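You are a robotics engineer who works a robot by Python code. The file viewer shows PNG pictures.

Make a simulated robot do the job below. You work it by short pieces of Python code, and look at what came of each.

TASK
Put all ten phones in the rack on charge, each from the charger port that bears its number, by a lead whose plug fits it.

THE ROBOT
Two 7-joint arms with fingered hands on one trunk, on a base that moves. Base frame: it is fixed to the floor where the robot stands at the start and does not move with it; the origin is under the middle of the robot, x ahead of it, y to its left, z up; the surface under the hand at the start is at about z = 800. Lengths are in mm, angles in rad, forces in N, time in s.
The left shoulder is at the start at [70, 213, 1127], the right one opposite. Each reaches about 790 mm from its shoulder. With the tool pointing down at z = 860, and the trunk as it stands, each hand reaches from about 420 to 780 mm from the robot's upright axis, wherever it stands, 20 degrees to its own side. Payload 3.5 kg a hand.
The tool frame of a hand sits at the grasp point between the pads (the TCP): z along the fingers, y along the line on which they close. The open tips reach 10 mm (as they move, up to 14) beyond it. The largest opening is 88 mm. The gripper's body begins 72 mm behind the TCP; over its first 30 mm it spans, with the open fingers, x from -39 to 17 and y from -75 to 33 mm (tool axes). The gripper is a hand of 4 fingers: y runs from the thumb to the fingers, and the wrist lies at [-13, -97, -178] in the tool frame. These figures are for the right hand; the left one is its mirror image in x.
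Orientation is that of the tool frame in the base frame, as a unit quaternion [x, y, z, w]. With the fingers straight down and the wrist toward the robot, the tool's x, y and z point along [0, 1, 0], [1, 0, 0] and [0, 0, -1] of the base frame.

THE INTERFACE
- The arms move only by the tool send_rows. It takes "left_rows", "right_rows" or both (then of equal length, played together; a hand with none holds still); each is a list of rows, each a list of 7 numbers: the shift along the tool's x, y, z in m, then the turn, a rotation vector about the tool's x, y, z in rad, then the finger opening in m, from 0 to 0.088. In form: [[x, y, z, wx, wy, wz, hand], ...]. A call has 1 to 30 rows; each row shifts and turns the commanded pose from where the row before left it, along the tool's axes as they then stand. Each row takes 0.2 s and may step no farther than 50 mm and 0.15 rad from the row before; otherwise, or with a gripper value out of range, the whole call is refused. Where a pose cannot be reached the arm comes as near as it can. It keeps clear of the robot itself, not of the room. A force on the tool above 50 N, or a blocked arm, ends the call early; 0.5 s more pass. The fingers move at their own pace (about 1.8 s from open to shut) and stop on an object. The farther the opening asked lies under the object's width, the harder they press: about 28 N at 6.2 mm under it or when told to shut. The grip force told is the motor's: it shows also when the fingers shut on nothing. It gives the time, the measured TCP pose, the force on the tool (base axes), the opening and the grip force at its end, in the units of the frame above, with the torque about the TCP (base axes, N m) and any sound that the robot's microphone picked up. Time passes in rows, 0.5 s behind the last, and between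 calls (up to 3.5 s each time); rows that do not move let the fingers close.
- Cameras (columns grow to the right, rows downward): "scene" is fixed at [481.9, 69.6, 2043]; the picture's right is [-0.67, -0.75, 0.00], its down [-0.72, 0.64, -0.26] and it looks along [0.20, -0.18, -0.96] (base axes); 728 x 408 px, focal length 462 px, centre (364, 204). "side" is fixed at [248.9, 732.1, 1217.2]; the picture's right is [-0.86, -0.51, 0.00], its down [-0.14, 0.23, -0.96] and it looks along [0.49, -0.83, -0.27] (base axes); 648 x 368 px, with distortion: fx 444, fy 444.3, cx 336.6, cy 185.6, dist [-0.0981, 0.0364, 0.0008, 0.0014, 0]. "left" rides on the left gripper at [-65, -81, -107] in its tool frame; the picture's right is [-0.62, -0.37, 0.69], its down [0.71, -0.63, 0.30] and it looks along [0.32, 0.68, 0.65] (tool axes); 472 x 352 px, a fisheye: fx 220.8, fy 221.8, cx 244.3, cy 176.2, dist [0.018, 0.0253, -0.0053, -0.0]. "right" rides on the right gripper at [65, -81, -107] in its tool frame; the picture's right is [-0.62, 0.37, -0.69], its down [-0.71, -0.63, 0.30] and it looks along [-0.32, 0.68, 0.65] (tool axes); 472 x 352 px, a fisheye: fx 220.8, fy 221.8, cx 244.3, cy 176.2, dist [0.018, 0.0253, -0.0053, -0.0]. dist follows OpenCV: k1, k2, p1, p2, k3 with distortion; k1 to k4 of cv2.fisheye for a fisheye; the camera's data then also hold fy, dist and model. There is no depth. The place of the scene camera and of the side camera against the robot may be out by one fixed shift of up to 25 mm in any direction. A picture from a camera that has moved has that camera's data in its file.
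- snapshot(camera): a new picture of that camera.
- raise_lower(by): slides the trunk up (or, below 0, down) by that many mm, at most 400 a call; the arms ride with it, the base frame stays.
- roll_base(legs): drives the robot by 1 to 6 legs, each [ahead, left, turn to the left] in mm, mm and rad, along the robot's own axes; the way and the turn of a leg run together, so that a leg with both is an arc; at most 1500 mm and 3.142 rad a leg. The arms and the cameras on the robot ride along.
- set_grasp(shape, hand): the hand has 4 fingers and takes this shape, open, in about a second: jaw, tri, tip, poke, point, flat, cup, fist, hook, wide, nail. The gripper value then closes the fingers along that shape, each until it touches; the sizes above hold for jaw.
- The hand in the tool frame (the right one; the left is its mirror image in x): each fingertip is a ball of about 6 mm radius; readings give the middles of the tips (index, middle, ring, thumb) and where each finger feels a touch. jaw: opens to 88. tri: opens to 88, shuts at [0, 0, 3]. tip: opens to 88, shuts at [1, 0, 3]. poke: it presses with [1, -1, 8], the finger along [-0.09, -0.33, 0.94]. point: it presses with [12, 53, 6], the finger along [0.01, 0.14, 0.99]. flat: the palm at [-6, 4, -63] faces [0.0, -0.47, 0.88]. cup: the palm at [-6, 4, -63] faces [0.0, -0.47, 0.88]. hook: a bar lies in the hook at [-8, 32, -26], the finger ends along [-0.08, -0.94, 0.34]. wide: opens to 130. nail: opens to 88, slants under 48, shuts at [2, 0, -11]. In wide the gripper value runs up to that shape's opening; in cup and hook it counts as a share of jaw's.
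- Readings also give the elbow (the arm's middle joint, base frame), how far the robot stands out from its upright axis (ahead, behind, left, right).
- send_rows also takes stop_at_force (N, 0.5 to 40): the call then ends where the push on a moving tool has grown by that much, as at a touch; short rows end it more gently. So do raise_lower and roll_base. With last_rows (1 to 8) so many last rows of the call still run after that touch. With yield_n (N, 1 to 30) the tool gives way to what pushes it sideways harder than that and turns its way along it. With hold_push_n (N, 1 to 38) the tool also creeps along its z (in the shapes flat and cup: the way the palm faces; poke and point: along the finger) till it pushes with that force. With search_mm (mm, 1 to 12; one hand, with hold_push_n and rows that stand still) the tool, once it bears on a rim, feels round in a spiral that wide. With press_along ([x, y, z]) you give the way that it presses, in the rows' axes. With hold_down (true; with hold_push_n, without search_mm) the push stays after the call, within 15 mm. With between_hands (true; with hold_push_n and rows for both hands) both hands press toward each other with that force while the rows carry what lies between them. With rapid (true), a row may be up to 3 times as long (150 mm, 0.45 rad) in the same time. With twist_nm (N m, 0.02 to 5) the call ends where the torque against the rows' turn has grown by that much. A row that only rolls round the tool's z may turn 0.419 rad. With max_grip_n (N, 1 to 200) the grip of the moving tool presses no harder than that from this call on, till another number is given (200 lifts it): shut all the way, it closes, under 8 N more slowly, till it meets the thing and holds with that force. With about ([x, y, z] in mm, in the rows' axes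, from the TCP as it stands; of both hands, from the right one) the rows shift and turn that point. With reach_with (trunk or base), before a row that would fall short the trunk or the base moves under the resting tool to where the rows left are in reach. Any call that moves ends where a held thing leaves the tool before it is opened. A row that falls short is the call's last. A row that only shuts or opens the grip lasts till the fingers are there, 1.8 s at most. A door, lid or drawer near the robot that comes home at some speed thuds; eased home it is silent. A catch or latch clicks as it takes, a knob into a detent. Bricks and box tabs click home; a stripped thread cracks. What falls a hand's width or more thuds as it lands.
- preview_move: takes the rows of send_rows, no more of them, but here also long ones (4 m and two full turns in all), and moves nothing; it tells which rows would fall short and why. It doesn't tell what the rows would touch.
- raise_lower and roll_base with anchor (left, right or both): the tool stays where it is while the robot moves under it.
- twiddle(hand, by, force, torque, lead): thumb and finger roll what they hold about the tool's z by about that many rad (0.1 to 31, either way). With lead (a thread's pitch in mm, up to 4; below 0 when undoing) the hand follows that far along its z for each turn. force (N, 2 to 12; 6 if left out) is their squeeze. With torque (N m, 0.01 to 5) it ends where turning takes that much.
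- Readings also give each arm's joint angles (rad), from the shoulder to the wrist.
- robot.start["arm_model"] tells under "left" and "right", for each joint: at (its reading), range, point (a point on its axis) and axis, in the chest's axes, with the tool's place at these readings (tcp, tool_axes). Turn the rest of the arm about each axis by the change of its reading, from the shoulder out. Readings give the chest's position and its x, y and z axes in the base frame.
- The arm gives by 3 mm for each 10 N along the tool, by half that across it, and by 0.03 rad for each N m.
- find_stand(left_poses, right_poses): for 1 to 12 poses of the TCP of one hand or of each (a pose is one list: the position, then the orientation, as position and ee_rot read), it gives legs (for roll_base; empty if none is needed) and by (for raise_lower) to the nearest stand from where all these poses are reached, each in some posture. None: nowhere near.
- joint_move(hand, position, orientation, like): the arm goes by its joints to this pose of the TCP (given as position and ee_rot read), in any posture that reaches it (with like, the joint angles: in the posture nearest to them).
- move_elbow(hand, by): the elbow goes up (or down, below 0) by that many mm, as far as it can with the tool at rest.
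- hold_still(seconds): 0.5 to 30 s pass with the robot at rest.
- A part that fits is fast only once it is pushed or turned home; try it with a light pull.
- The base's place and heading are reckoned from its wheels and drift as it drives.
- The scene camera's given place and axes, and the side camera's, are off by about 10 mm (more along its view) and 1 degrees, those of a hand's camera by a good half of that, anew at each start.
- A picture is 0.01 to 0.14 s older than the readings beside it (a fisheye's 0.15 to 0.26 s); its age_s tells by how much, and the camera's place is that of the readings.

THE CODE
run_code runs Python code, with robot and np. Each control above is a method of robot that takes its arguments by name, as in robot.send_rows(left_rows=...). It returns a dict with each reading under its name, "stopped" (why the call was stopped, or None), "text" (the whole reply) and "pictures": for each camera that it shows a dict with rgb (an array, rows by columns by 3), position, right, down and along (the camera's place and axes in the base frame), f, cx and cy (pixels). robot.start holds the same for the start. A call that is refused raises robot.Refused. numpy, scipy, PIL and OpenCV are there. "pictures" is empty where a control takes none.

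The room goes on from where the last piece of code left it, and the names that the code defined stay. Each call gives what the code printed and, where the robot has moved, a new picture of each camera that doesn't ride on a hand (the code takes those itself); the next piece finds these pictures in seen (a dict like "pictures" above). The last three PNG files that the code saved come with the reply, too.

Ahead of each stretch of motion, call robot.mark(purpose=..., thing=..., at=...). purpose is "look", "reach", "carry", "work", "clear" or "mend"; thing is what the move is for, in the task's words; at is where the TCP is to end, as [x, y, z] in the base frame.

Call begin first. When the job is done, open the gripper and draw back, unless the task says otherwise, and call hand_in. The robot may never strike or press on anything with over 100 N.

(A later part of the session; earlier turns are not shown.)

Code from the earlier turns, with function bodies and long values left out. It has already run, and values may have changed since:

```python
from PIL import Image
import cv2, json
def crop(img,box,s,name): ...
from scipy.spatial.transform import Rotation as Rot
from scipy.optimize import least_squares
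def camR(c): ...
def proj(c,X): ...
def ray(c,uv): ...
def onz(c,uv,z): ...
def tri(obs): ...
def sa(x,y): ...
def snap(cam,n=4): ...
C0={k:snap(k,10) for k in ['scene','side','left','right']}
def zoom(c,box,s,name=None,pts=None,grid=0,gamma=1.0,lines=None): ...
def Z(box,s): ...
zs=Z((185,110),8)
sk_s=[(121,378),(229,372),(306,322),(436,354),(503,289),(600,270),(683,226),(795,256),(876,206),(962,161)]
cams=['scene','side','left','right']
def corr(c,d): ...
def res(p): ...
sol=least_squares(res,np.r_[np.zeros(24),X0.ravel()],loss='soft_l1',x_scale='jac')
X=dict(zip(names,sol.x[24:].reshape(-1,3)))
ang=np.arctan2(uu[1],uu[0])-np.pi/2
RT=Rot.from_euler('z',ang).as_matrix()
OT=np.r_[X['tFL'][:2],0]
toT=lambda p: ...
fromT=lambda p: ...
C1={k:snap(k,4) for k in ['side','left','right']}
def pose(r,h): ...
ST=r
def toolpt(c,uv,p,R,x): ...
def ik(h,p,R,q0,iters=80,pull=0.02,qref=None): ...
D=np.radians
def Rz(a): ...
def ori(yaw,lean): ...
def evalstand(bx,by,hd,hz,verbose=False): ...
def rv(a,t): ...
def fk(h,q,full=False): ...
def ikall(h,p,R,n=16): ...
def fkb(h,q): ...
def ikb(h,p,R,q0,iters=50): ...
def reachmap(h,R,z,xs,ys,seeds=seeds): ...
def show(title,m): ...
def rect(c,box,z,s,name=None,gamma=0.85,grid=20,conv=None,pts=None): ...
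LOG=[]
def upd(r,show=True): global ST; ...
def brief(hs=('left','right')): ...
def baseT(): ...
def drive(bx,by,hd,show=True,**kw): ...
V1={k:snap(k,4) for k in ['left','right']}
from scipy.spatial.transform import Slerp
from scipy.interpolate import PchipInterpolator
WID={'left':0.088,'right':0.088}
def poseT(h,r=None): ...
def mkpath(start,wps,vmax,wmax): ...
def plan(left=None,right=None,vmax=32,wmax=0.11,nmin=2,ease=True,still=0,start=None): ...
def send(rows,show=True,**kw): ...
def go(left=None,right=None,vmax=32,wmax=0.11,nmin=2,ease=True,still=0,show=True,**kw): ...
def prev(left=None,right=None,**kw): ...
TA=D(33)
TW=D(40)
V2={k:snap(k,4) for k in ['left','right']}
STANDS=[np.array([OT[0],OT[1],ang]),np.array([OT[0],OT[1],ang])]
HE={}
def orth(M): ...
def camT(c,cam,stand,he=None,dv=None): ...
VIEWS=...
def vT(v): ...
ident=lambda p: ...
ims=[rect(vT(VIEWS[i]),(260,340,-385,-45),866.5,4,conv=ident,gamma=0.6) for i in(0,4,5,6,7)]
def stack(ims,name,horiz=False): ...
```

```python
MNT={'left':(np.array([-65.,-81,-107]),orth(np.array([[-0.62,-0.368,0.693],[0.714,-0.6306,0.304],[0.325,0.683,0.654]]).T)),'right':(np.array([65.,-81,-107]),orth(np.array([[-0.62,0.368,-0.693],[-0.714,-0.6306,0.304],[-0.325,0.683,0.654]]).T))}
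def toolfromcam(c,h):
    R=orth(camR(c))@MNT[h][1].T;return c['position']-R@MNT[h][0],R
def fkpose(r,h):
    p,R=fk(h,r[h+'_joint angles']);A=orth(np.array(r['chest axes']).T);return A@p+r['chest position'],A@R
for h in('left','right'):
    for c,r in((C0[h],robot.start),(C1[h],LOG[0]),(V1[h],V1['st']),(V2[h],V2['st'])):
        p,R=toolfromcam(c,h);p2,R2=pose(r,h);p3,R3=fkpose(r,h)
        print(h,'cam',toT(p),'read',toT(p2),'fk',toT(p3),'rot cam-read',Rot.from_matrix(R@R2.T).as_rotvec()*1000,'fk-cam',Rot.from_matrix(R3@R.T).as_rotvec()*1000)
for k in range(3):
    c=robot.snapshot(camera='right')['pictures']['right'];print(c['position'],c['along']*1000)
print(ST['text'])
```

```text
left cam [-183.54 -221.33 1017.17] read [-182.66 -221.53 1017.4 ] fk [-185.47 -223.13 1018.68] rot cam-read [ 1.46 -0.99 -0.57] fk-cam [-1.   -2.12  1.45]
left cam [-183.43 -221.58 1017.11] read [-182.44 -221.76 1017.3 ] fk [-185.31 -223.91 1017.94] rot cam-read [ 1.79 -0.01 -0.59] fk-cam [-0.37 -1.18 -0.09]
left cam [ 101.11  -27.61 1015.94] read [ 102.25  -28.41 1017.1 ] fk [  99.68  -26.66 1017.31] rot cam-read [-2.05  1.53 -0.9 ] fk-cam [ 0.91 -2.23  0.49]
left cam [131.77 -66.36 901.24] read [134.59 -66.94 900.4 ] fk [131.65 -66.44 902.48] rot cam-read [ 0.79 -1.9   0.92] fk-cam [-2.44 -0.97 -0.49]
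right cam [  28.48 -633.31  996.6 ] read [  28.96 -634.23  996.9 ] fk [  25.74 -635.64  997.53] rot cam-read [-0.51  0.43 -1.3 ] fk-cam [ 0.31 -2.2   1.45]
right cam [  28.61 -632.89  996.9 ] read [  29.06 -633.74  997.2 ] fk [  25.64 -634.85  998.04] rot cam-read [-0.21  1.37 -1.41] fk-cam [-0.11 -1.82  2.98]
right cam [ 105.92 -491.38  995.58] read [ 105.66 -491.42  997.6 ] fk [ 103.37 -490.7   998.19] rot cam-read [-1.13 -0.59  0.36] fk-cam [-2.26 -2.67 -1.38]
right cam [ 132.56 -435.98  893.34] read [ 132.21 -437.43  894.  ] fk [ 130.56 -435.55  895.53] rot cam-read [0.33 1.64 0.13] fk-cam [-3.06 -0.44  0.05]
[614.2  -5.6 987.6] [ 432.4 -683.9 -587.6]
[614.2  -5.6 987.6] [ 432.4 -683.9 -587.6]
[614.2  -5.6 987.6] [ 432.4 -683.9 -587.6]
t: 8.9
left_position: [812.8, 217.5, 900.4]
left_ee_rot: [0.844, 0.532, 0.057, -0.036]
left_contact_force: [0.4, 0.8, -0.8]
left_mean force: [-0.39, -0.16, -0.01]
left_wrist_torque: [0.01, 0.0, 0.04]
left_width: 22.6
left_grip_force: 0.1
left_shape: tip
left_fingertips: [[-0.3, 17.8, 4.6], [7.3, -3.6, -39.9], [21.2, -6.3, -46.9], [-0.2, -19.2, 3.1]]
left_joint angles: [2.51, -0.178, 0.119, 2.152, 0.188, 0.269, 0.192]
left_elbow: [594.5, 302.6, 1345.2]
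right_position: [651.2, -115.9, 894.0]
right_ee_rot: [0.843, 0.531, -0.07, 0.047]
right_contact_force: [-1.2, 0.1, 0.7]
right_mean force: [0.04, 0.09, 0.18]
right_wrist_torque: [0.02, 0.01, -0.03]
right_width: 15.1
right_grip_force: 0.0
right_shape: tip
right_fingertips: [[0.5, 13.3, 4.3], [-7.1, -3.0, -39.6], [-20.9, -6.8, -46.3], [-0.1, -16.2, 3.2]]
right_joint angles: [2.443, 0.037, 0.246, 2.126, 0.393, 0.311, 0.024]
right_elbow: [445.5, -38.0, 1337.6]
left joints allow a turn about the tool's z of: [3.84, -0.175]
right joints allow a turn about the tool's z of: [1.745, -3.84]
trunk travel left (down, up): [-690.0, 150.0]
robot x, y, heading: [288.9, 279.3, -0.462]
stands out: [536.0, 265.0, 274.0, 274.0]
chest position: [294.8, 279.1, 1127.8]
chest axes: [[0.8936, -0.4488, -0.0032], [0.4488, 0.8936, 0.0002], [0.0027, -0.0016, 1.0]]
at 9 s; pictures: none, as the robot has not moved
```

```python
EX,EY,EZ=np.eye(3)
LM={}
def grab(c,X,e1,e2,hs,res=0.25):
    a=np.arange(-hs[0],hs[0]+1e-6,res);b=np.arange(-hs[1],hs[1]+1e-6,res)
    G=X+a[None,:,None]*e1+b[:,None,None]*e2
    uv=proj(c,G.reshape(-1,3)).reshape(len(b),len(a),2).astype(np.float32)
    return cv2.remap(np.asarray(c['rgb'],np.float32),uv[...,0],uv[...,1],cv2.INTER_CUBIC)
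def addlm(n,X,vi,hs,e1=-EY,e2=-EX,kind='fix'):
    c=vT(VIEWS[vi]);X=np.array(X,float);hs=(hs,hs) if np.isscalar(hs) else hs
    LM[n]=dict(X=X,e1=np.array(e1,float),e2=np.array(e2,float),hs=hs,ref=vi,uv=proj(c,X)[0],tex=grab(c,X,e1,e2,hs),kind=kind,obs={})
def retex(n):
    L=LM[n];c=vT(VIEWS[L['ref']]);nn=np.cross(L['e1'],L['e2']);d=ray(c,L['uv'])[0];Xr=c['position']+d*((L['X']-c['position'])@nn)/(d@nn)
    L['tex']=grab(c,Xr,L['e1'],L['e2'],L['hs'])
def match(c,L,srch=5,up=4,X=None,blur=0.4):
    X=L['X'] if X is None else X;e1,e2,hs=L['e1'],L['e2'],L['hs'];nn=np.cross(e1,e2)
    v=X-c['position'];dist=np.linalg.norm(v)
    if v@c['along']<0.3*dist or (v@nn)/dist<0.15: return None
    cn=proj(c,[X+a*hs[0]*e1+b*hs[1]*e2 for a in(-1,1) for b in(-1,1)]);u0=proj(c,X)[0];H,W=c['rgb'].shape[:2]
    lo=cn.min(0);hi=cn.max(0)
    if lo.min()<1 or hi[0]>W-2 or hi[1]>H-2 or (hi-lo).min()<3: return None
    if c.get('model')=='fisheye' and np.hypot(*(cn-[c['cx'],c['cy']]).T).max()>250: return None
    us=np.arange(lo[0],hi[0],1/up);vs=np.arange(lo[1],hi[1],1/up);U,V=np.meshgrid(us,vs)
    d=ray(c,np.c_[U.ravel(),V.ravel()]);Pn=c['position']+d*((v@nn)/(d@nn))[:,None]-X
    a=((Pn@e1+hs[0])/0.25).reshape(U.shape).astype(np.float32);b=((Pn@e2+hs[1])/0.25).reshape(U.shape).astype(np.float32)
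    T=cv2.remap(L['tex'],a,b,cv2.INTER_LINEAR,borderMode=cv2.BORDER_REPLICATE)
    m=((a>=0)&(b>=0)&(a<=L['tex'].shape[1]-1)&(b<=L['tex'].shape[0]-1)).astype(np.float32)
    if m.sum()<60: return None
    T=cv2.GaussianBlur(T,(0,0),blur*up);s=int(srch*up)
    us2=lo[0]+(np.arange(len(us)+2*s)-s)/up;vs2=lo[1]+(np.arange(len(vs)+2*s)-s)/up;U2,V2_=np.meshgrid(us2.astype(np.float32),vs2.astype(np.float32))
    I=cv2.remap(np.asarray(c['rgb'],np.float32),U2,V2_,cv2.INTER_CUBIC,borderMode=cv2.BORDER_REPLICATE)
    R=cv2.matchTemplate(I,T,cv2.TM_CCOEFF_NORMED,mask=np.dstack([m]*3));R=np.nan_to_num(R,nan=-1,posinf=-1,neginf=-1)
    j,i=np.unravel_index(R.argmax(),R.shape)
    if i in(0,2*s) or j in(0,2*s): return None
    g=np.array([R[j,i+1]-R[j,i-1],R[j+1,i]-R[j-1,i]])/2
    Hs=np.array([[R[j,i+1]+R[j,i-1]-2*R[j,i],(R[j+1,i+1]+R[j-1,i-1]-R[j+1,i-1]-R[j-1,i+1])/4],[0,R[j+1,i]+R[j-1,i]-2*R[j,i]]]);Hs[1,0]=Hs[0,1]
    dd=np.clip(-np.linalg.solve(Hs-1e-9*np.eye(2),g),-1,1)
    return u0+(np.array([i,j])+dd-s)/up,float(R[j,i])
# rough stand correction from the rectified strips
def shiftstand(s,dx,dy,da,about):
    "the view showed true point P at P+(dx,dy) near 'about', turned by da"
    st=STANDS[s];A=Rz(st[2]);seen=A@np.array([about[0]+dx,about[1]+dy,0])+[st[0],st[1],0];a=st[2]+da
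    o=seen-Rz(a)@np.array([about[0],about[1],0]);STANDS[s]=np.array([o[0],o[1],a])
shiftstand(1,3,-16,0.012,(280,-215))
YP=lambda i:-81.6-29.65*(i-1)
for i in range(1,11): addlm('n%d'%i,(280,YP(i),866.5),0,(13.5,12))
for n,p in(('nut0',(47.2,-311,820.4)),('nut1',(48,-467.3,820.4)),('nut2',(48.2,-508.8,820.5)),('nut3',(48.2,-550.5,820.5))): addlm(n,p,5 if n!='nut0' else 3,8)
addlm('ring',(228.2,-238.4,808.5),7,9)
for i in range(4): addlm('sp%d'%i,(102.4,-467.2-39.5*i,811),5,10)
LEAD={'W0':((246,-42),(246,-387)),'W1':((196,-42),(196,-387)),'W2':((171,-42),(171,-388)),'W3':((140,-73),(144,-417)),'W4':((121,-141),(123,-487)),'K1':((104,-74),(96,-419)),'R1':((71,-43),(71,-387)),'K0':((26,-47),(26,-392))}
for k,(a,p) in LEAD.items():
    addlm(k+'A',(*a,811),0,(16,12.5),kind='lead');addlm(k+'P',(*p,810.5),0,(16,11),kind='lead')
SK=np.array([toT(X['sk%d'%i]) for i in range(10)])
for i in range(10): addlm('top%d'%i,SK[i]+[-9,0,0],0,(8,21),kind='phone')
addlm('screwR',(280,-386,811),5,9)
addlm('fl0',(272,-484,816),5,(40,25));addlm('fl1',(272,-584,816),5,(38,22))
def matchview(vi,srch=5,thr=0.75,names=None):
    c=vT(VIEWS[vi]);n=0
    for k,L in LM.items():
        if names is not None and k not in names: continue
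        if L['ref']==vi: L['obs'][vi]=(L['uv'],1.);continue
        m=match(c,L,srch)
        if m and m[1]>thr: L['obs'][vi]=m;n+=1
        else: L['obs'].pop(vi,None)
    return n
for vi in range(len(VIEWS)):
    matchview(vi,6);c=vT(VIEWS[vi])
    print(vi,VIEWS[vi]['cam'],' '.join('%s(%.1f,%.1f|%.2f)'%(k,*(L['obs'][vi][0]-proj(c,L['X'])[0]),L['obs'][vi][1]) for k,L in LM.items() if vi in L['obs'] and L['ref']!=vi))
```

```text
0 scene nut0(-0.2,-0.2|0.88) nut1(1.7,-4.2|0.94) nut2(1.2,-4.8|0.91) nut3(1.1,-5.0|0.94) sp0(0.8,-3.8|0.92) sp1(2.1,-4.9|0.83) sp2(0.6,-3.3|0.79) fl0(-0.9,-2.4|0.79)
1 side n1(0.0,-0.9|0.85) n2(-0.0,-1.0|0.92) n3(0.0,-1.0|0.91) n4(-0.0,-1.1|0.92) n5(-0.1,-1.1|0.85) n6(0.2,-1.1|0.89) n7(0.2,-1.0|0.86) n8(0.3,-1.1|0.94) n9(0.2,-1.1|0.88) n10(0.5,-1.1|0.81) nut0(-0.3,0.3|0.77) nut1(0.7,0.9|0.77) nut3(0.1,0.3|0.78) ring(-0.7,-1.8|0.86) sp0(-0.3,-2.4|0.76) sp2(-0.9,-2.2|0.79) W0A(0.4,-1.3|0.85) W0P(0.1,-1.4|0.82) W1A(0.7,-1.3|0.87) W1P(-0.6,-1.3|0.83) W2A(0.3,-1.2|0.84) W2P(3.4,4.6|0.81) W3A(0.6,-1.2|0.83) W3P(4.2,4.1|0.92) W4P(-0.7,-0.9|0.88) K0P(1.1,0.2|0.77) top0(-0.1,-0.1|0.76) top1(-0.5,-0.3|0.87) top5(0.1,0.1|0.78) top8(-0.2,-0.2|0.78) top9(0.5,0.2|0.80) screwR(-5.2,3.4|0.98)
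2 left n1(0.3,0.0|0.82) n2(0.1,-0.0|0.87) n3(0.1,0.4|0.88) n4(-0.0,0.1|0.90) n5(0.1,0.2|0.89) n6(0.1,0.2|0.90) n7(-0.2,0.1|0.83) n8(-0.1,0.0|0.91) n9(-0.3,-0.1|0.89) n10(-0.5,0.1|0.86) nut0(-0.6,-0.1|0.88) ring(0.5,-2.2|0.79) sp0(-0.5,-4.3|0.82) W0A(0.3,-0.7|0.84) W0P(-0.6,-0.4|0.86) W1P(3.6,5.4|0.86) W2A(0.2,-0.7|0.87) W2P(-1.5,-0.3|0.82) W3A(0.7,-1.1|0.85) W3P(-1.8,-0.1|0.82) W4P(-1.8,-0.4|0.85) K1A(-0.2,0.6|0.82) K1P(0.6,-0.3|0.82) R1P(-0.1,-0.2|0.76) K0A(-0.5,0.5|0.84) K0P(0.3,-0.2|0.83) screwR(-1.4,-0.1|0.97)
3 right n5(0.5,-1.0|0.92) n6(0.4,-1.0|0.92) n7(0.7,-1.0|0.90) n8(0.5,-1.0|0.94) n9(0.5,-1.2|0.92) n10(0.6,-1.3|0.88) ring(3.7,1.2|0.92) W0P(0.4,-1.8|0.87) W1P(0.1,-2.8|0.87) W2P(0.0,-2.7|0.80) W3P(-0.0,-2.7|0.89) W4P(-0.1,-2.3|0.85) K1P(0.4,0.8|0.80) R1P(0.5,0.2|0.88) K0P(0.1,0.3|0.86) top9(0.4,-0.1|0.78) screwR(2.4,-0.0|0.99) fl0(3.3,-2.1|0.82)
4 left n1(-2.2,-1.7|0.91) n2(-2.3,-1.3|0.89) n3(-1.7,-1.1|0.90) n4(-1.4,-0.8|0.94) n5(-1.1,-0.6|0.89) n6(-0.5,-0.4|0.92) n7(-0.1,-0.3|0.91) n8(0.5,-0.3|0.92) n9(1.0,-0.2|0.89) n10(1.6,-0.1|0.86) ring(-3.6,-1.8|0.77) W0A(-3.1,-2.2|0.93) W0P(2.3,0.2|0.89) W1A(-4.1,-1.8|0.96) W2A(-4.8,-1.5|0.96) W3A(-5.5,-0.3|0.94) W4A(-4.5,1.2|0.96) top0(0.9,-1.1|0.82) top1(0.5,-0.8|0.89) top5(1.5,0.3|0.82)
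5 right n4(0.5,-0.3|0.95) n5(-0.0,-0.4|0.96) n6(-0.5,-0.2|0.96) n7(-0.6,-0.1|0.96) n8(-1.3,0.2|0.97) n9(-1.5,0.4|0.96) n10(-1.8,0.8|0.94) ring(4.0,-1.0|0.91) W0P(-2.8,0.9|0.93) W1P(-4.3,0.1|0.90) W2P(-4.4,0.8|0.92) W3P(-5.8,1.2|0.92) top8(-0.2,2.2|0.88) top9(-0.2,2.4|0.83)
6 left n1(-0.8,-0.2|0.92) n2(-0.7,0.1|0.91) n3(-0.3,0.2|0.91) n4(-0.0,0.4|0.95) n5(0.4,0.3|0.91) ring(-2.6,-0.9|0.91) W0A(-2.0,-0.5|0.91) W1A(-3.0,0.4|0.94) W2A(-3.8,0.7|0.94) W3A(-4.6,2.5|0.92) W4A(-3.5,5.0|0.93) K1A(-5.4,4.8|0.88) top3(2.9,0.2|0.75)
7 right n8(-4.8,-1.1|0.97) n9(-4.6,-0.4|0.96) n10(-4.3,0.4|0.93) nut1(-4.0,3.1|0.88) sp0(-2.7,3.2|0.94) sp1(-2.0,3.7|0.91) sp2(-2.0,2.9|0.92) W0P(-5.7,2.1|0.89) screwR(-3.9,0.3|0.99)
at 9 s; pictures: none, as the robot has not moved
```

```python
from scipy.sparse import lil_matrix
TIPOBS=[]  # (cam, tool point, pixel)
def camtool(h,he=None):
    he=HE[h] if he is None else he;p,R=MNT[h];c=dict(C0[h]);c['position']=p+R@he[:3];M=R@Rot.from_rotvec(he[3:]).as_matrix();c['right'],c['down'],c['along']=M.T;return c
def BA(verbose=True,zprior=None):
    nm=[k for k,L in LM.items() if len(L['obs'])>=2];nv=len(VIEWS);ns=len(STANDS)
    p0=np.r_[np.concatenate([HE[k] for k in cams]),np.concatenate(STANDS),np.concatenate([v['dv'] for v in VIEWS]),np.concatenate([LM[k]['X'] for k in nm])]
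    o1=24;o2=o1+3*ns;o3=o2+6*nv
    OB=[(np.array([j for j,k in enumerate(nm) if vi in LM[k]['obs']],int),np.array([LM[k]['obs'][vi][0] for k in nm if vi in LM[k]['obs']]),np.array([{'lead':0.6,'phone':0.4}.get(LM[k]['kind'],0.25)*(1+5*max(0,0.92-LM[k]['obs'][vi][1])) for k in nm if vi in LM[k]['obs']])) for vi in range(nv)]
    ni=[nm.index('n%d'%i) for i in range(1,11)]
    def f(p):
        r=[];Xs=p[o3:].reshape(-1,3)
        for vi,v in enumerate(VIEWS):
            ci=cams.index(v['cam']);dv=p[o2+6*vi:o2+6*vi+6];idx,uv,sg=OB[vi]
            if len(idx):
                c=camT(v['c'],v['cam'],p[o1+3*v['s']:o1+3*v['s']+3],p[6*ci:6*ci+6],dv);e=(proj(c,Xs[idx])-uv)/sg[:,None]
                n=np.linalg.norm(e,axis=1,keepdims=True)+1e-9;r.append((e*np.sqrt(4*np.log1p(n**2/4))/n).ravel())
            r.append(dv/([0.8]*3+[0.0015]*3 if ci>1 else [0.01]*3+[1e-5]*3))
        for i in range(4): r.append(p[6*i:6*i+6]/([15]*3+[0.012]*3 if i<2 else [3.5]*3+[0.007]*3))
        for h,Xt,uv in TIPOBS:
            ci=cams.index(h);r.append((proj(camtool(h,p[6*ci:6*ci+6]),Xt)[0]-uv)/0.8)
        N=Xs[ni];r.append((N[:,0]-280)/0.15);r.append([(N[:,1].mean()-YP(5.5))/0.02]);r.append((N[:,2]-N[:,2].mean())/0.1);r.append(np.diff(N[:,1],2)/0.3)
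        if zprior: r.append([(N[:,2].mean()-zprior[0])/zprior[1]])
        for grp in(['nut0','nut1','nut2','nut3'],['sp0','sp1','sp2','sp3'],[k+'A' for k in LEAD],[k+'P' for k in LEAD if k[0]=='W']):
            g=[nm.index(k) for k in grp if k in nm]
            if len(g)>1: r.append((Xs[g,2]-Xs[g,2].mean())/0.3)
        r.append((p[o3:]-p0[o3:])/10)
        return np.concatenate(r)
    sc=np.r_[np.tile([1,1,1,.003,.003,.003],4),np.tile([1,1,.002],ns),np.tile([1,1,1,.003,.003,.003],nv),np.ones(3*len(nm))]
    s=least_squares(f,p0,x_scale=sc,max_nfev=25);p=s.x
    for i,k in enumerate(cams): HE[k]=p[6*i:6*i+6].copy()
    for i in range(ns): STANDS[i]=p[o1+3*i:o1+3*i+3].copy()
    for i,v in enumerate(VIEWS): v['dv']=p[o2+6*i:o2+6*i+6].copy()
    for j,k in enumerate(nm): LM[k]['X']=p[o3+3*j:o3+3*j+3].copy()
    for k in LM: retex(k)
    if verbose:
        print('cost',s.cost,len(s.fun),'stands',[np.r_[a[:2],a[2]*1000] for a in STANDS])
        for k in cams: print(k,HE[k][:3],HE[k][3:]*1000)
    return s
shiftstand(1,0,0,-0.024,(280,-215))
for it in range(3):
    for vi in range(len(VIEWS)): matchview(vi,5 if it<1 else 3)
    s=BA()
for vi,v in enumerate(VIEWS):
    c=vT(v);e=np.array([L['obs'][vi][0]-proj(c,L['X'])[0] for k,L in LM.items() if vi in L['obs']]);print(vi,v['cam'],len(e),'med err',np.median(np.linalg.norm(e,axis=1)).round(2),v['dv'][:3],v['dv'][3:]*1000)
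print(' | '.join('%s %s %d'%(k,L['X'].round(1),len(L['obs'])) for k,L in LM.items()))
def circ(c,X,r):
    v=X-c['position'];v/=np.linalg.norm(v);a=np.cross(v,[0.3,0.5,0.8]);a/=np.linalg.norm(a);b=np.cross(v,a);t=np.linspace(0,2*np.pi,25)
    return proj(c,X+r*(np.cos(t)[:,None]*a+np.sin(t)[:,None]*b))
ims=[]
for h,box in(('left',(200,150,310,300)),('right',(180,150,290,310))):
    ct=camtool(h)
    for V in(V1,V2):
        tp=V['st'][h+'_fingertips'];ims.append(zoom(V[h],box,4,gamma=0.6,grid=10,lines=[circ(ct,np.array(tp[i]),6) for i in(0,3)]))
stack(ims,'a.png',True)
```

```text
cost 75.29675047081717 636 stands [array([ 719.3 ,  336.06, -446.71]), array([ 720.35,  325.98, -468.98])]
scene [-5.7   6.58  1.14] [-1.59 19.45 -1.49]
side [-5.27  3.64  9.47] [-3.51  4.2   2.67]
left [-0.43  0.07 -2.43] [-7.21  4.35  3.66]
right [0.24 0.4  1.82] [ 5.23 -6.81 11.04]
cost 72.45820834375326 668 stands [array([ 719.06,  336.43, -448.21]), array([ 720.48,  326.27, -469.89])]
scene [-6.    4.54  1.5 ] [-3.84 19.98 -1.42]
side [-5.24  2.59  8.46] [-5.16  4.94  2.97]
left [ 0.28  0.11 -2.41] [-7.78  3.28  4.09]
right [-0.04  0.12  2.12] [ 4.5  -7.59 10.36]
cost 73.21740956844361 670 stands [array([ 719.1 ,  336.3 , -448.46]), array([ 720.53,  326.28, -470.13])]
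scene [-6.95  3.57  1.73] [-4.68 20.86 -1.18]
side [-3.58  2.65  8.88] [-5.38  3.33  3.18]
left [ 0.45  0.17 -2.21] [-7.65  3.45  4.23]
right [-0.29  0.16  2.21] [ 4.11 -7.44 10.44]
0 scene 45 med err 0.12 [ 0.  0. -0.] [-0.  0. -0.]
1 side 33 med err 0.31 [ 0. -0. -0.] [ 0.  0. -0.]
2 left 29 med err 0.35 [-0.04 -0.04  0.4 ] [ 0.39 -0.7  -0.16]
3 right 22 med err 0.18 [0.02 0.03 0.06] [0.67 0.02 0.29]
4 left 24 med err 0.15 [-1.63  0.5  -0.47] [0.06 2.01 1.35]
5 right 30 med err 0.11 [-1.1   0.96 -0.32] [0.67 0.97 1.48]
6 left 15 med err 0.16 [ 1.58 -0.47  0.17] [ 0.33 -0.79 -1.22]
7 right 17 med err 0.18 [ 1.15 -0.98  0.24] [-0.84 -1.27 -1.62]
n1 [280.  -81.9 865.5] 5 | n2 [ 280.  -111.5  865.6] 5 | n3 [ 280.  -141.1  865.5] 5 | n4 [ 280.  -170.6  865.6] 6 | n5 [ 280.  -200.2  865.6] 7 | n6 [ 280.  -229.9  865.5] 6 | n7 [ 280.  -259.5  865.6] 6 | n8 [ 280.  -289.   865.6] 7 | n9 [ 280.  -318.5  865.6] 7 | n10 [ 280.  -348.   865.6] 7 | nut0 [  48.1 -310.7  819.3] 5 | nut1 [  58.3 -474.7  819.2] 4 | nut2 [  60.  -516.1  819.3] 2 | nut3 [  61.3 -557.7  819.2] 3 | ring [ 237.1 -240.8  806.1] 7 | sp0 [ 111.9 -472.3  811.5] 6 | sp1 [ 113.  -511.5  811.6] 6 | sp2 [ 114.3 -550.4  811.4] 5 | sp3 [ 102.4 -585.7  811. ] 1 | W0A [245.3 -42.8 811.5] 5 | W0P [ 244.  -385.7  812.4] 7 | W1A [195.4 -43.1 811.6] 5 | W1P [ 194.9 -385.2  812.5] 6 | W2A [170.6 -43.  811.5] 5 | W2P [ 170.1 -387.4  812.5] 6 | W3A [139.7 -73.8 811.5] 5 | W3P [ 143.2 -415.9  812.5] 6 | W4A [ 120.8 -141.5  811.5] 3 | W4P [ 122.7 -485.5  812.5] 6 | K1A [102.7 -74.3 811.5] 4 | K1P [  96.4 -419.7  809.2] 5 | R1A [ 70.4 -43.4 811.5] 3 | R1P [  71.4 -387.7  810.4] 5 | K0A [ 25.7 -48.  811.5] 4 | K0P [  26.7 -392.3  809.7] 6 | top0 [389.2 -82.2 965.2] 3 | top1 [ 389.6 -110.5  949.6] 3 | top2 [ 386.8 -141.7  977.2] 1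 | top3 [ 390.  -169.7  922.4] 2 | top4 [ 386.4 -200.5  965.7] 1 | top5 [ 389.5 -230.6  952.9] 3 | top6 [ 387.4 -259.9  974.7] 1 | top7 [ 390.1 -288.7  925.6] 2 | top8 [ 391.2 -317.8  945.5] 3 | top9 [ 390.6 -347.4  963.6] 4 | screwR [ 287.1 -385.1  807.1] 7 | fl0 [ 278.7 -482.3  816.7] 3 | fl1 [ 272. -584.  816.] 1
at 9 s; pictures: a.png
```

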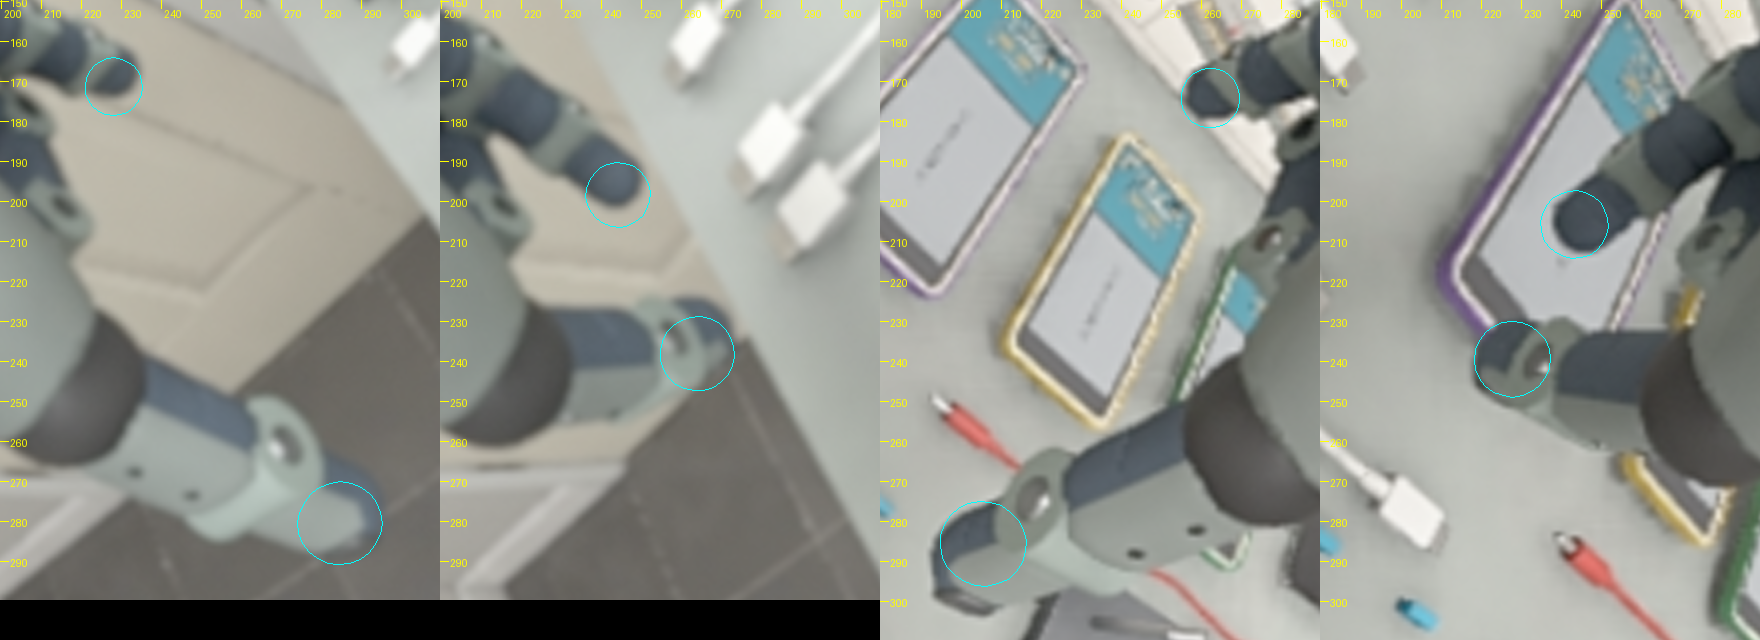

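```python
TIPOBS=[('left',np.array([0,49.2,2.2]),np.array([227.5,167.7])),('right',np.array([0,49.2,2.2]),np.array([262.6,173.])),
('left',np.array([-0.3,17.8,4.4]),np.array([243.5,194.8])),('right',np.array([0.3,13.5,4.3]),np.array([244.8,205.5])),
('left',np.array([0,-50,1.3]),np.array([285,277.3])),('right',np.array([0,-50,1.3]),np.array([203.3,286.3]))]
for n,p in(('nut1',(48,-467.3,819.3)),('nut2',(48.2,-508.8,819.3)),('nut3',(48.2,-550.5,819.3))): addlm(n,p,5,8)
addlm('ring',(228.2,-238.4,806.5),7,9)
for i in range(4): addlm('sp%d'%i,(102.4,-467.2-39.5*i,809),5,10)
addlm('screwR',(280,-382,807),5,9)
addlm('fl0',(272,-484,816),5,(40,25));LM.pop('fl1')
hts=[965.2,949.6,971.4,922.4,960,952.9,969,925.6,945.5,963.6]
for i in range(10):
    Xs=onz(vT(VIEWS[0]),zs(*sk_s[i]),hts[i])[0];SK[i]=Xs;addlm('top%d'%i,Xs+[-9,0,0],0,(8,21),kind='phone')
for it in range(2):
    for vi in range(len(VIEWS)): matchview(vi,3,0.72)
    s=BA()
for vi,v in enumerate(VIEWS):
    c=vT(v);e=np.array([L['obs'][vi][0]-proj(c,L['X'])[0] for k,L in LM.items() if vi in L['obs']]);print(vi,v['cam'],len(e),'med err',np.median(np.linalg.norm(e,axis=1)).round(2),v['dv'][:3],v['dv'][3:]*1000)
print([ (proj(camtool(h),Xt)[0]-uv).round(1) for h,Xt,uv in TIPOBS])
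print(' | '.join('%s %s %d'%(k,L['X'].round(1),len(L['obs'])) for k,L in LM.items()))
def boxlines(c,ctr,R,size,col=(0,255,255)):
    s=np.array(size)/2;V=np.array([[a,b,d] for a in(-1,1) for b in(-1,1) for d in(-1,1)])*s;uv=proj(c,ctr+V@R.T)
    return [([uv[i],uv[j]],col) for i in range(8) for j in range(i) if bin(i^j).count('1')==1]
stack([rect(vT(VIEWS[6]),(110,185,-110,-20),813.5,7,conv=ident,gamma=1.6,grid=10),rect(vT(VIEWS[4]),(110,185,-110,-20),813.5,7,conv=ident,gamma=1.6,grid=10)],'a.png',True)
stack([rect(vT(VIEWS[7]),(110,185,-450,-360),812.5,7,conv=ident,gamma=1.4,grid=10),rect(vT(VIEWS[5]),(110,185,-450,-360),812.5,7,conv=ident,gamma=1.4,grid=10)],'b.png',True)
```

```text
cost 66.37571490135369 701 stands [array([ 719.44,  337.8 , -445.64]), array([ 720.14,  326.73, -467.05])]
scene [-6.66  3.36 -0.53] [-4.99 19.38 -3.7 ]
side [-2.07  2.19  4.43] [-7.39  0.68  4.03]
left [ 0.41  2.22 -1.66] [-8.78  3.84  2.18]
right [-0.11  0.8   3.05] [ 6.26 -9.98  8.42]
cost 65.90737769729492 701 stands [array([ 720.58,  337.94, -445.67]), array([ 720.77,  326.55, -467.13])]
scene [-7.33  3.35 -2.08] [-4.6  19.59 -3.6 ]
side [-2.92  2.93  3.48] [-7.07  0.76  4.  ]
left [ 0.49  2.21 -1.41] [-9.32  3.43  2.31]
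right [-0.19  0.88  3.34] [ 6.21 -9.67  8.36]
0 scene 45 med err 0.1 [0. 0. 0.] [-0.  0. -0.]
1 side 32 med err 0.24 [ 0. -0. -0.] [ 0.  0. -0.]
2 left 30 med err 0.35 [ 0.   -0.17  0.72] [ 0.33 -1.12  0.36]
3 right 25 med err 0.14 [-0.02  0.15  0.12] [ 1.15 -0.54 -0.28]
4 left 25 med err 0.16 [-1.81  0.44 -0.09] [0.   1.95 0.96]
5 right 29 med err 0.1 [-0.97  0.91 -0.12] [0.3  1.25 1.9 ]
6 left 15 med err 0.17 [ 1.42 -0.98 -0.23] [ 0.21 -0.52 -1.5 ]
7 right 17 med err 0.23 [ 1.36 -0.37 -0.17] [-0.47 -1.27 -1.49]
[array([0.3, 0.8]), array([-0.4,  0.2]), array([0.4, 0.4]), array([-1. , -0.1]), array([-0.7, -0.5]), array([1.4, 0.2])]
n1 [280.  -81.2 863.4] 5 | n2 [ 280.  -110.9  863.4] 5 | n3 [ 280.  -140.6  863.4] 5 | n4 [ 280.  -170.4  863.4] 6 | n5 [ 280.  -200.2  863.4] 7 | n6 [ 280.  -230.   863.4] 6 | n7 [ 280.  -259.7  863.4] 6 | n8 [ 280.  -289.5  863.4] 7 | n9 [ 280.  -319.1  863.4] 7 | n10 [ 280.  -348.8  863.4] 7 | nut0 [  46.8 -311.3  817.2] 5 | nut1 [  47.  -468.8  817.3] 5 | nut2 [  47.3 -510.4  817.3] 3 | nut3 [  47.2 -552.3  817.3] 3 | ring [ 228.8 -238.1  803.5] 7 | sp0 [ 102.  -468.7  805.9] 5 | sp1 [ 102.  -508.7  805.9] 6 | sp2 [ 102.  -548.7  805.8] 5 | sp3 [ 101.9 -588.3  805.8] 2 | W0A [245.3 -41.8 808.9] 5 | W0P [ 243.9 -386.7  809.8] 7 | W1A [195.1 -42.1 809. ] 5 | W1P [ 194.6 -386.1  809.9] 6 | W2A [170.2 -41.9 809. ] 5 | W2P [ 169.7 -388.4  809.9] 6 | W3A [139.1 -72.9 808.9] 5 | W3P [ 142.6 -417.1  809.9] 6 | W4A [ 120.  -140.9  808.9] 3 | W4P [ 122.  -487.1  809.9] 6 | K1A [101.9 -73.4 808.9] 4 | K1P [  95.5 -420.9  806.8] 6 | R1A [ 69.4 -42.2 808.9] 3 | R1P [  70.4 -388.7  808. ] 5 | K0A [ 24.3 -46.9 808.9] 5 | K0P [  25.3 -393.4  807.3] 6 | top0 [389.8 -81.5 963.6] 3 | top1 [ 389.9 -110.3  947.9] 3 | top2 [ 389.9 -140.9  969.4] 2 | top3 [ 390.4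 -169.7  920.7] 2 | top4 [ 388.6 -200.3  960. ] 1 | top5 [ 390.4 -230.2  951.2] 3 | top6 [ 389.9 -259.6  969. ] 1 | top7 [ 390.6 -289.2  923.8] 2 | top8 [ 391.4 -318.7  943.7] 3 | top9 [ 390.6 -349.   962. ] 3 | screwR [ 279.  -384.3  805.3] 7 | fl0 [ 271.9 -485.4  814. ] 3
at 9 s; pictures: a.png, b.png
```

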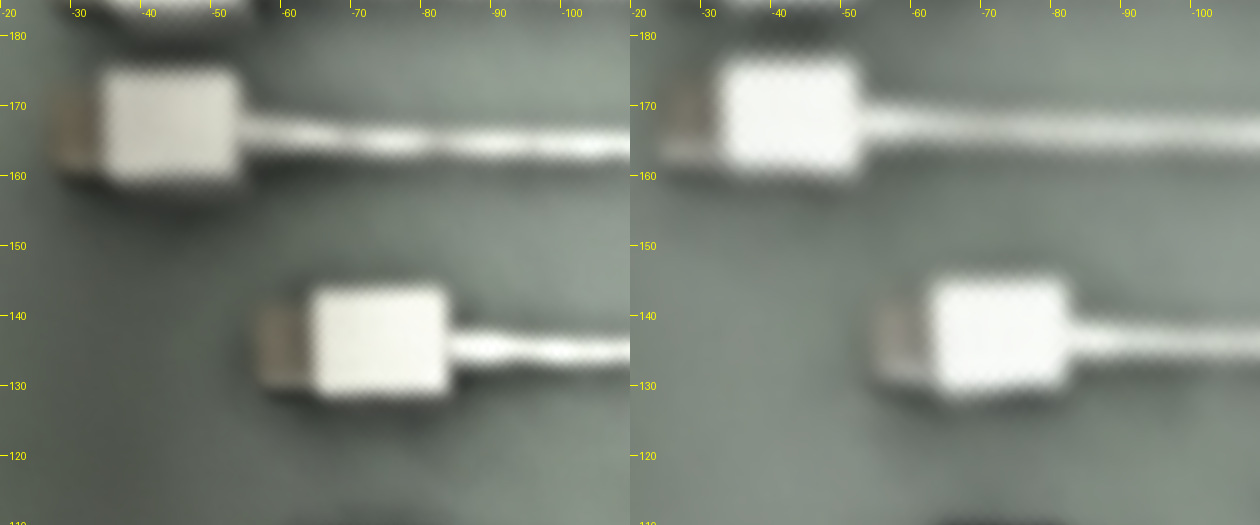

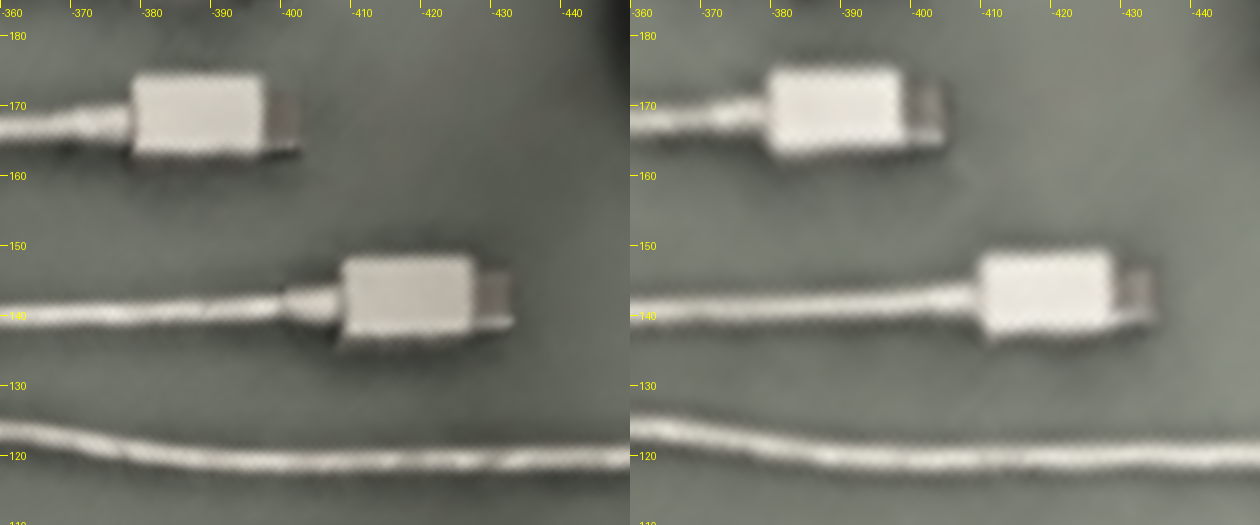

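```python
def setstand(s):
    global OT,RT,SI
    SI=s;OT=np.array([STANDS[s][0],STANDS[s][1],0]);RT=Rz(STANDS[s][2])
setstand(1)
def tool_of(cT,h):
    ct=camtool(h);R=camR(cT)@camR(ct).T;return cT['position']-R@ct['position'],R
CUR={'left':tool_of(vT(VIEWS[6]),'left'),'right':tool_of(vT(VIEWS[7]),'right')}
print(baseT(),CUR['left'][0],CUR['right'][0])
def go(left=None,right=None,vmax=32,wmax=0.11,nmin=2,ease=True,still=0,show=True,**kw):
    st={h:(*CUR[h],WID[h]) for h in CUR}
    rows,trj=plan(left,right,vmax,wmax,nmin,ease,still,start=st);b={h:poseT(h) for h in CUR};r=send(rows,False,**kw)
    for h,w in(('left',left),('right',right)):
        if w is None: continue
        p,R=poseT(h)
        if r['stopped'] or np.linalg.norm(p-np.asarray(w[-1][0]))>5 or 'hold_push_n' in kw: CUR[h]=(p,R if Rot.from_matrix(R.T@w[-1][1]).magnitude()>0.01 else w[-1][1])
        else: CUR[h]=(np.array(w[-1][0],float),w[-1][1])
    if show: brief([h for h,w in(('left',left),('right',right)) if w is not None])
    return r
def prev(left=None,right=None,**kw):
    st={h:(*CUR[h],WID[h]) for h in CUR};rows,_=plan(left,right,start=st,**kw);r=robot.preview_move(**{k:v[:30] for k,v in rows.items()})
    print(len(next(iter(rows.values()))),[l for l in r['text'].split('\n') if 'fingertips at' not in l]);return r
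for th in(33,30,27): prev(left=[((139,-76,830),ori(0,D(th))),((139,-76,810),ori(0,D(th)))])
for th in(40,45,50): prev(right=[((143,-414,830),ori(0,-D(th))),((143,-414,810),ori(0,-D(th)))])
```

```text
[-364.32 -236.67    0.01] [130.31 -55.73 901.07] [ 138.83 -424.74  893.27]
7 ['every row is in reach']
6 ['every row is in reach']
6 ['every row is in reach']
7 ['every row is in reach']
8 ['every row is in reach']
9 ['every row is in reach']
at 9 s; pictures: scene, side
```

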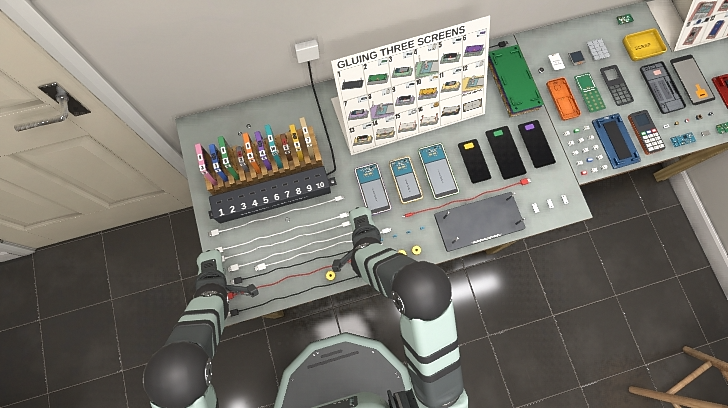

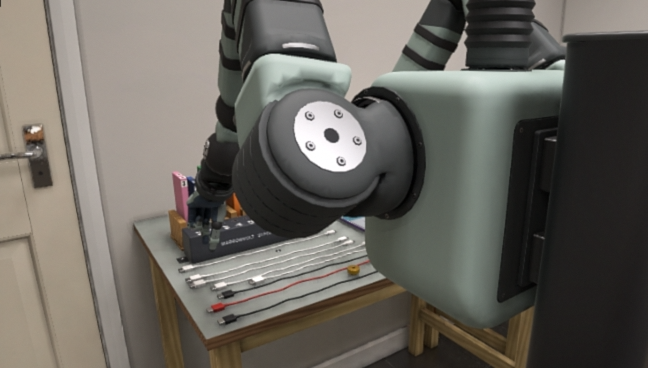

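```python
PINCH=np.array([0,-0.7,3.8]);ZT=802.6
def pp(P,R,w=None): return (np.asarray(P,float)-R@PINCH,R,w)
def look(h,n=3,newstand=False,srch=4,excl=(),thr=0.75,store=True,verbose=True,setcur=True):
    c=snap(h,n);v=dict(cam=h,c=c,s=SI,dv=np.zeros(6),st=ST)
    return locate(v,newstand,srch,excl,thr,store,verbose,setcur)
GONE=set()
def locate(v,newstand=False,srch=4,excl=(),thr=0.75,store=True,verbose=True,setcur=True):
    h=v['cam'];c=v['c']
    for it in range(2):
        cT=vT(v);M={}
        for k,L in LM.items():
            if k in excl or k in GONE: continue
            m=match(cT,L,srch if it==0 else 2.5)
            if m and m[1]>thr: M[k]=m
        if not M: print('no landmarks');break
        Xs=np.array([LM[k]['X'] for k in M]);uv=np.array([m[0] for m in M.values()]);sg=np.array([{'lead':0.7,'phone':0.5}.get(LM[k]['kind'],0.25)*(1+5*max(0,0.92-M[k][1])) for k in M])
        def f(dv,a=2):
            e=(proj(camT(c,h,STANDS[v['s']],dv=dv),Xs)-uv)/sg[:,None];n=np.linalg.norm(e,axis=1,keepdims=True)+1e-9
            return np.r_[(e*np.sqrt(a*a*np.log1p(n**2/a/a))/n).ravel(),dv/([12,12,0.9,.0015,.0015,.012] if newstand else [1.2,1.2,0.9,.0015,.0015,.002])]
        d=least_squares(f,v['dv'],x_scale=[1,1,1,.003,.003,.003],args=(8,)).x
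        s=least_squares(f,d,x_scale=[1,1,1,.003,.003,.003]);v['dv']=s.x
    cT=vT(v)
    if M:
        e=np.linalg.norm(proj(cT,Xs)-uv,axis=1);sd=np.sqrt(np.diag(np.linalg.inv(s.jac.T@s.jac)))
        if verbose: print(h,'n',len(M),'inl',(e<0.7).sum(),'med',np.median(e).round(2),'dv',v['dv'][:3]@RT,v['dv'][3:]*1000,'sd',sd[:3],[k for k,x in zip(M,e) if x<0.7])
        v['M']={k:M[k] for k,x in zip(M,e) if x<1.5}
    if newstand and M:
        c0=camT(c,h,STANDS[v['s']]);st=STANDS[v['s']];da=v['dv'][5];a=st[2]-da
        pw=Rz(st[2])@c0['position']+[st[0],st[1],0];o=pw-Rz(a)@cT['position'];STANDS[v['s']]=np.array([o[0],o[1],a]);v['dv'][[0,1,5]]=0;setstand(v['s']);cT=vT(v)
        if verbose: print('baseT',baseT())
    if store:
        VIEWS.append(v)
        for k,m in v.get('M',{}).items():
            if LM[k]['kind']!='lead' or len(VIEWS)<12: LM[k]['obs'][len(VIEWS)-1]=m
    if setcur:
        p,R=tool_of(cT,h)
        if verbose: print('  pinch at',p+R@PINCH,'was',CUR[h][0]+CUR[h][1]@PINCH,'dR',Rot.from_matrix(R@CUR[h][1].T).as_rotvec()*1000)
        CUR[h]=(p,R)
    cT['v']=v;return cT
def overlay(c,h,box,s,name=None,extra=[],gamma=0.8,pts=None):
    p,R=CUR[h];tp=ST[h+'_fingertips']
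    return zoom(c,box,s,name,gamma=gamma,grid=10,pts=pts,lines=[(circ(c,p+R@np.array(tp[i]),6),(255,255,0)) for i in(0,3)]+extra)
def around(c,P,r): 
    u=proj(c,P)[0];return (int(u[0]-r),int(u[1]-r),int(u[0]+r),int(u[1]+r))
robot.mark(purpose='reach',thing='big plug of a white lead',at=fromT([138.8,-76.5,812]).tolist())
go(left=[pp((138.8,-78,840),ori(0,D(28)),0.022),pp((138.8,-76.5,822),ori(0,TA),0.022)],vmax=25,wmax=0.09)
c=look('left')
overlay(c,'left',around(c,[139,-75,812],50),10,'a.png',extra=boxlines(c,np.array([138.8,-73,ZT+3.8]),np.eye(3),(15.5,19.5,7.6)))
zoom(c,(0,0,472,352),2,'b.png')
```

```text
t 10.8 stopped: None ["left joints allow a turn about the tool's z of: [3.84, 0.0]"] base [288.9, 279.3, -0.462] chest z 1127.3
  left T [138.69 -78.17 825.2 ] F [ 1.52 -0.58  0.7 ] w 21.4 g 0.1 q [ 2.1  -0.37  0.39  1.85  0.91  0.19  0.26] tips [0.7, 17.2, 3.6] [0.2, -18.2, 3.0]
left n 2 inl 1 med 0.76 dv [0.36 1.61 0.76] [ 0.2  -0.31  0.1 ] sd [0.85 0.52 0.67] ['W3A']
  pinch at [137.55 -75.5  822.44] was [138.8 -76.5 822. ] dR [1.46 0.74 2.73]
at 11 s; pictures: scene, side, a.png, b.png
```

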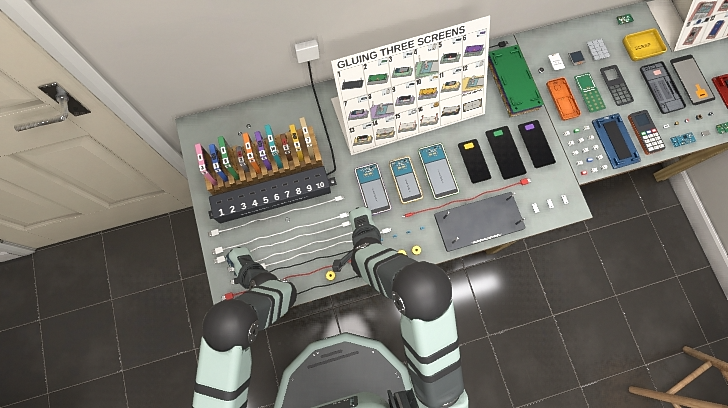

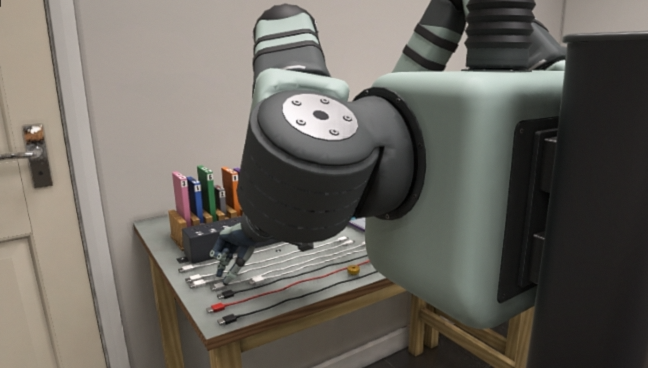

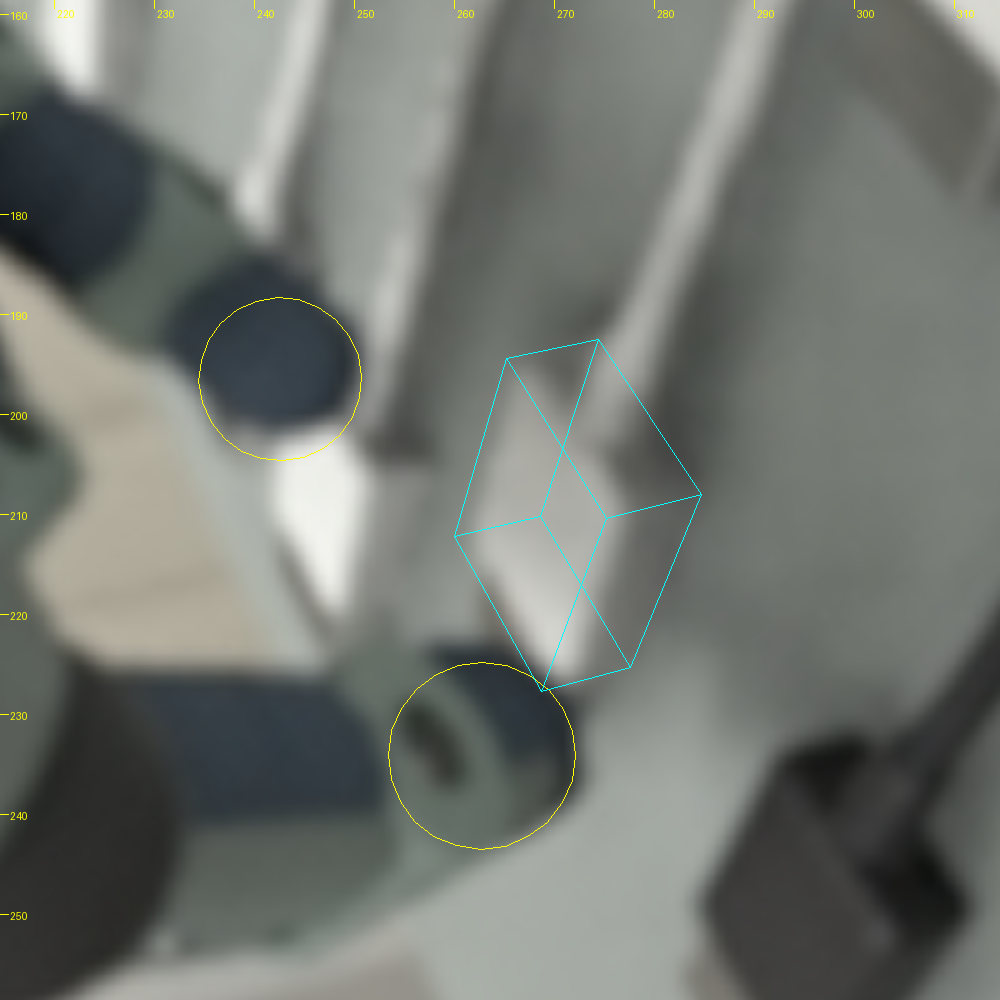

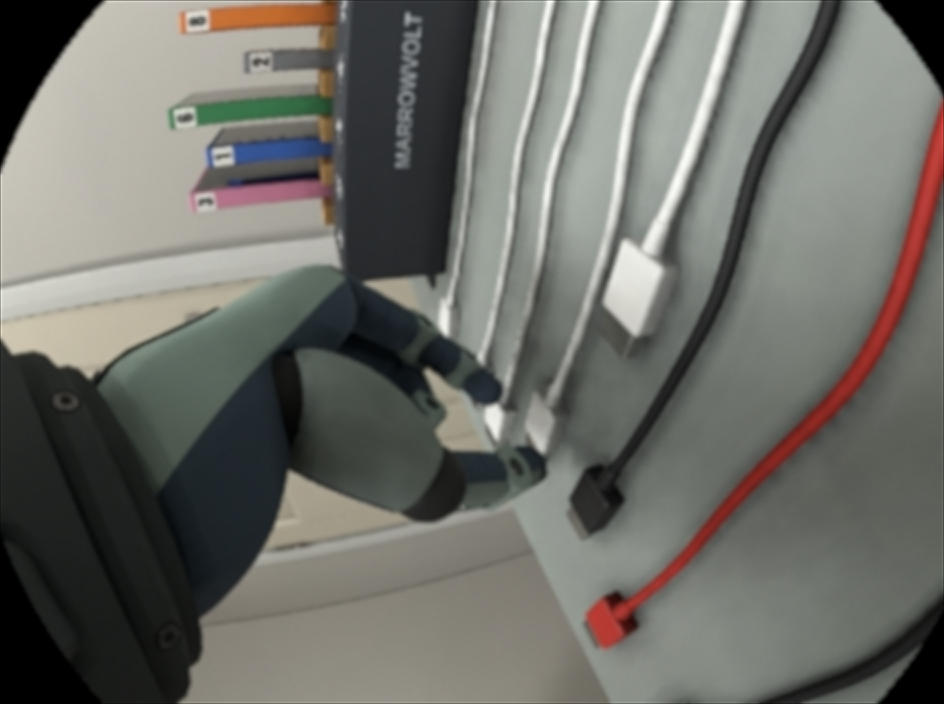

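```python
def pinch(h): return CUR[h][0]+CUR[h][1]@PINCH
CUR['left']=(CUR['left'][0]+[0.5,-0.4,0],CUR['left'][1])
r=go(left=[pp((138.8,-76.5,805.5),ori(0,TA))],vmax=3,ease=False,stop_at_force=2.5)
print(r['text']);print('pinch',pinch('left'))
```

```text
t 12.7 stopped: stopped in row 6 (left hand): the force on the tool changed by as much as was asked; the commanded pose now lies on the row's line, as far along as the tool got ["left joints allow a turn about the tool's z of: [3.665, -0.524]", "stopped in row 6 (left hand): the force on the tool changed by as much as was asked; the commanded pose now lies on the row's line, as far along as the tool got"] base [288.9, 279.3, -0.462] chest z 1128.2
  left T [139.28 -80.01 811.4 ] F [-0.14  0.49 -0.8 ] w 21.6 g 0.1 q [ 1.98 -0.24  0.51  1.78  1.08  0.28  0.18] tips [0.7, 17.2, 3.6] [0.2, -18.2, 3.0]
t: 12.7
left_position: [809.1, 192.4, 811.4]
left_ee_rot: [0.816, 0.504, 0.242, -0.148]
left_contact_force: [0.1, 0.5, -0.8]
left_wrist_torque: [0.02, -0.01, 0.0]
left_width: 21.6
left_grip_force: 0.1
left_shape: tip
left_fingertips: [[0.7, 17.2, 3.6], [7.3, -3.6, -39.9], [21.2, -6.3, -46.9], [0.2, -18.2, 3.0]]
left_joint angles: [1.981, -0.237, 0.511, 1.785, 1.08, 0.284, 0.18]
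left_elbow: [655.1, 243.6, 1217.6]
right_position: [651.2, -116.2, 893.9]
right_ee_rot: [0.843, 0.531, -0.07, 0.047]
right_contact_force: [-0.1, 0.2, 0.3]
right_wrist_torque: [0.0, -0.05, -0.03]
right_width: 15.1
right_grip_force: 0.0
right_shape: tip
right_fingertips: [[0.5, 13.3, 4.3], [-7.1, -3.0, -39.6], [-20.9, -6.8, -46.3], [-0.1, -16.2, 3.2]]
right_joint angles: [2.443, 0.037, 0.246, 2.126, 0.393, 0.311, 0.026]
right_elbow: [444.7, -40.3, 1335.7]
left joints allow a turn about the tool's z of: [3.665, -0.524]
trunk travel left (down, up): [-691.0, 149.0]
robot x, y, heading: [288.9, 279.3, -0.462]
stands out: [541.0, 265.0, 276.0, 274.0]
chest position: [295.0, 278.7, 1128.2]
chest axes: [[0.8936, -0.4488, -0.0034], [0.4488, 0.8936, 0.0005], [0.0028, -0.002, 1.0]]
stopped in row 6 (left hand): the force on the tool changed by as much as was asked; the commanded pose now lies on the row's line, as far along as the tool got
pinch [138.58 -77.94 808.21]
at 13 s; pictures: scene, side
```

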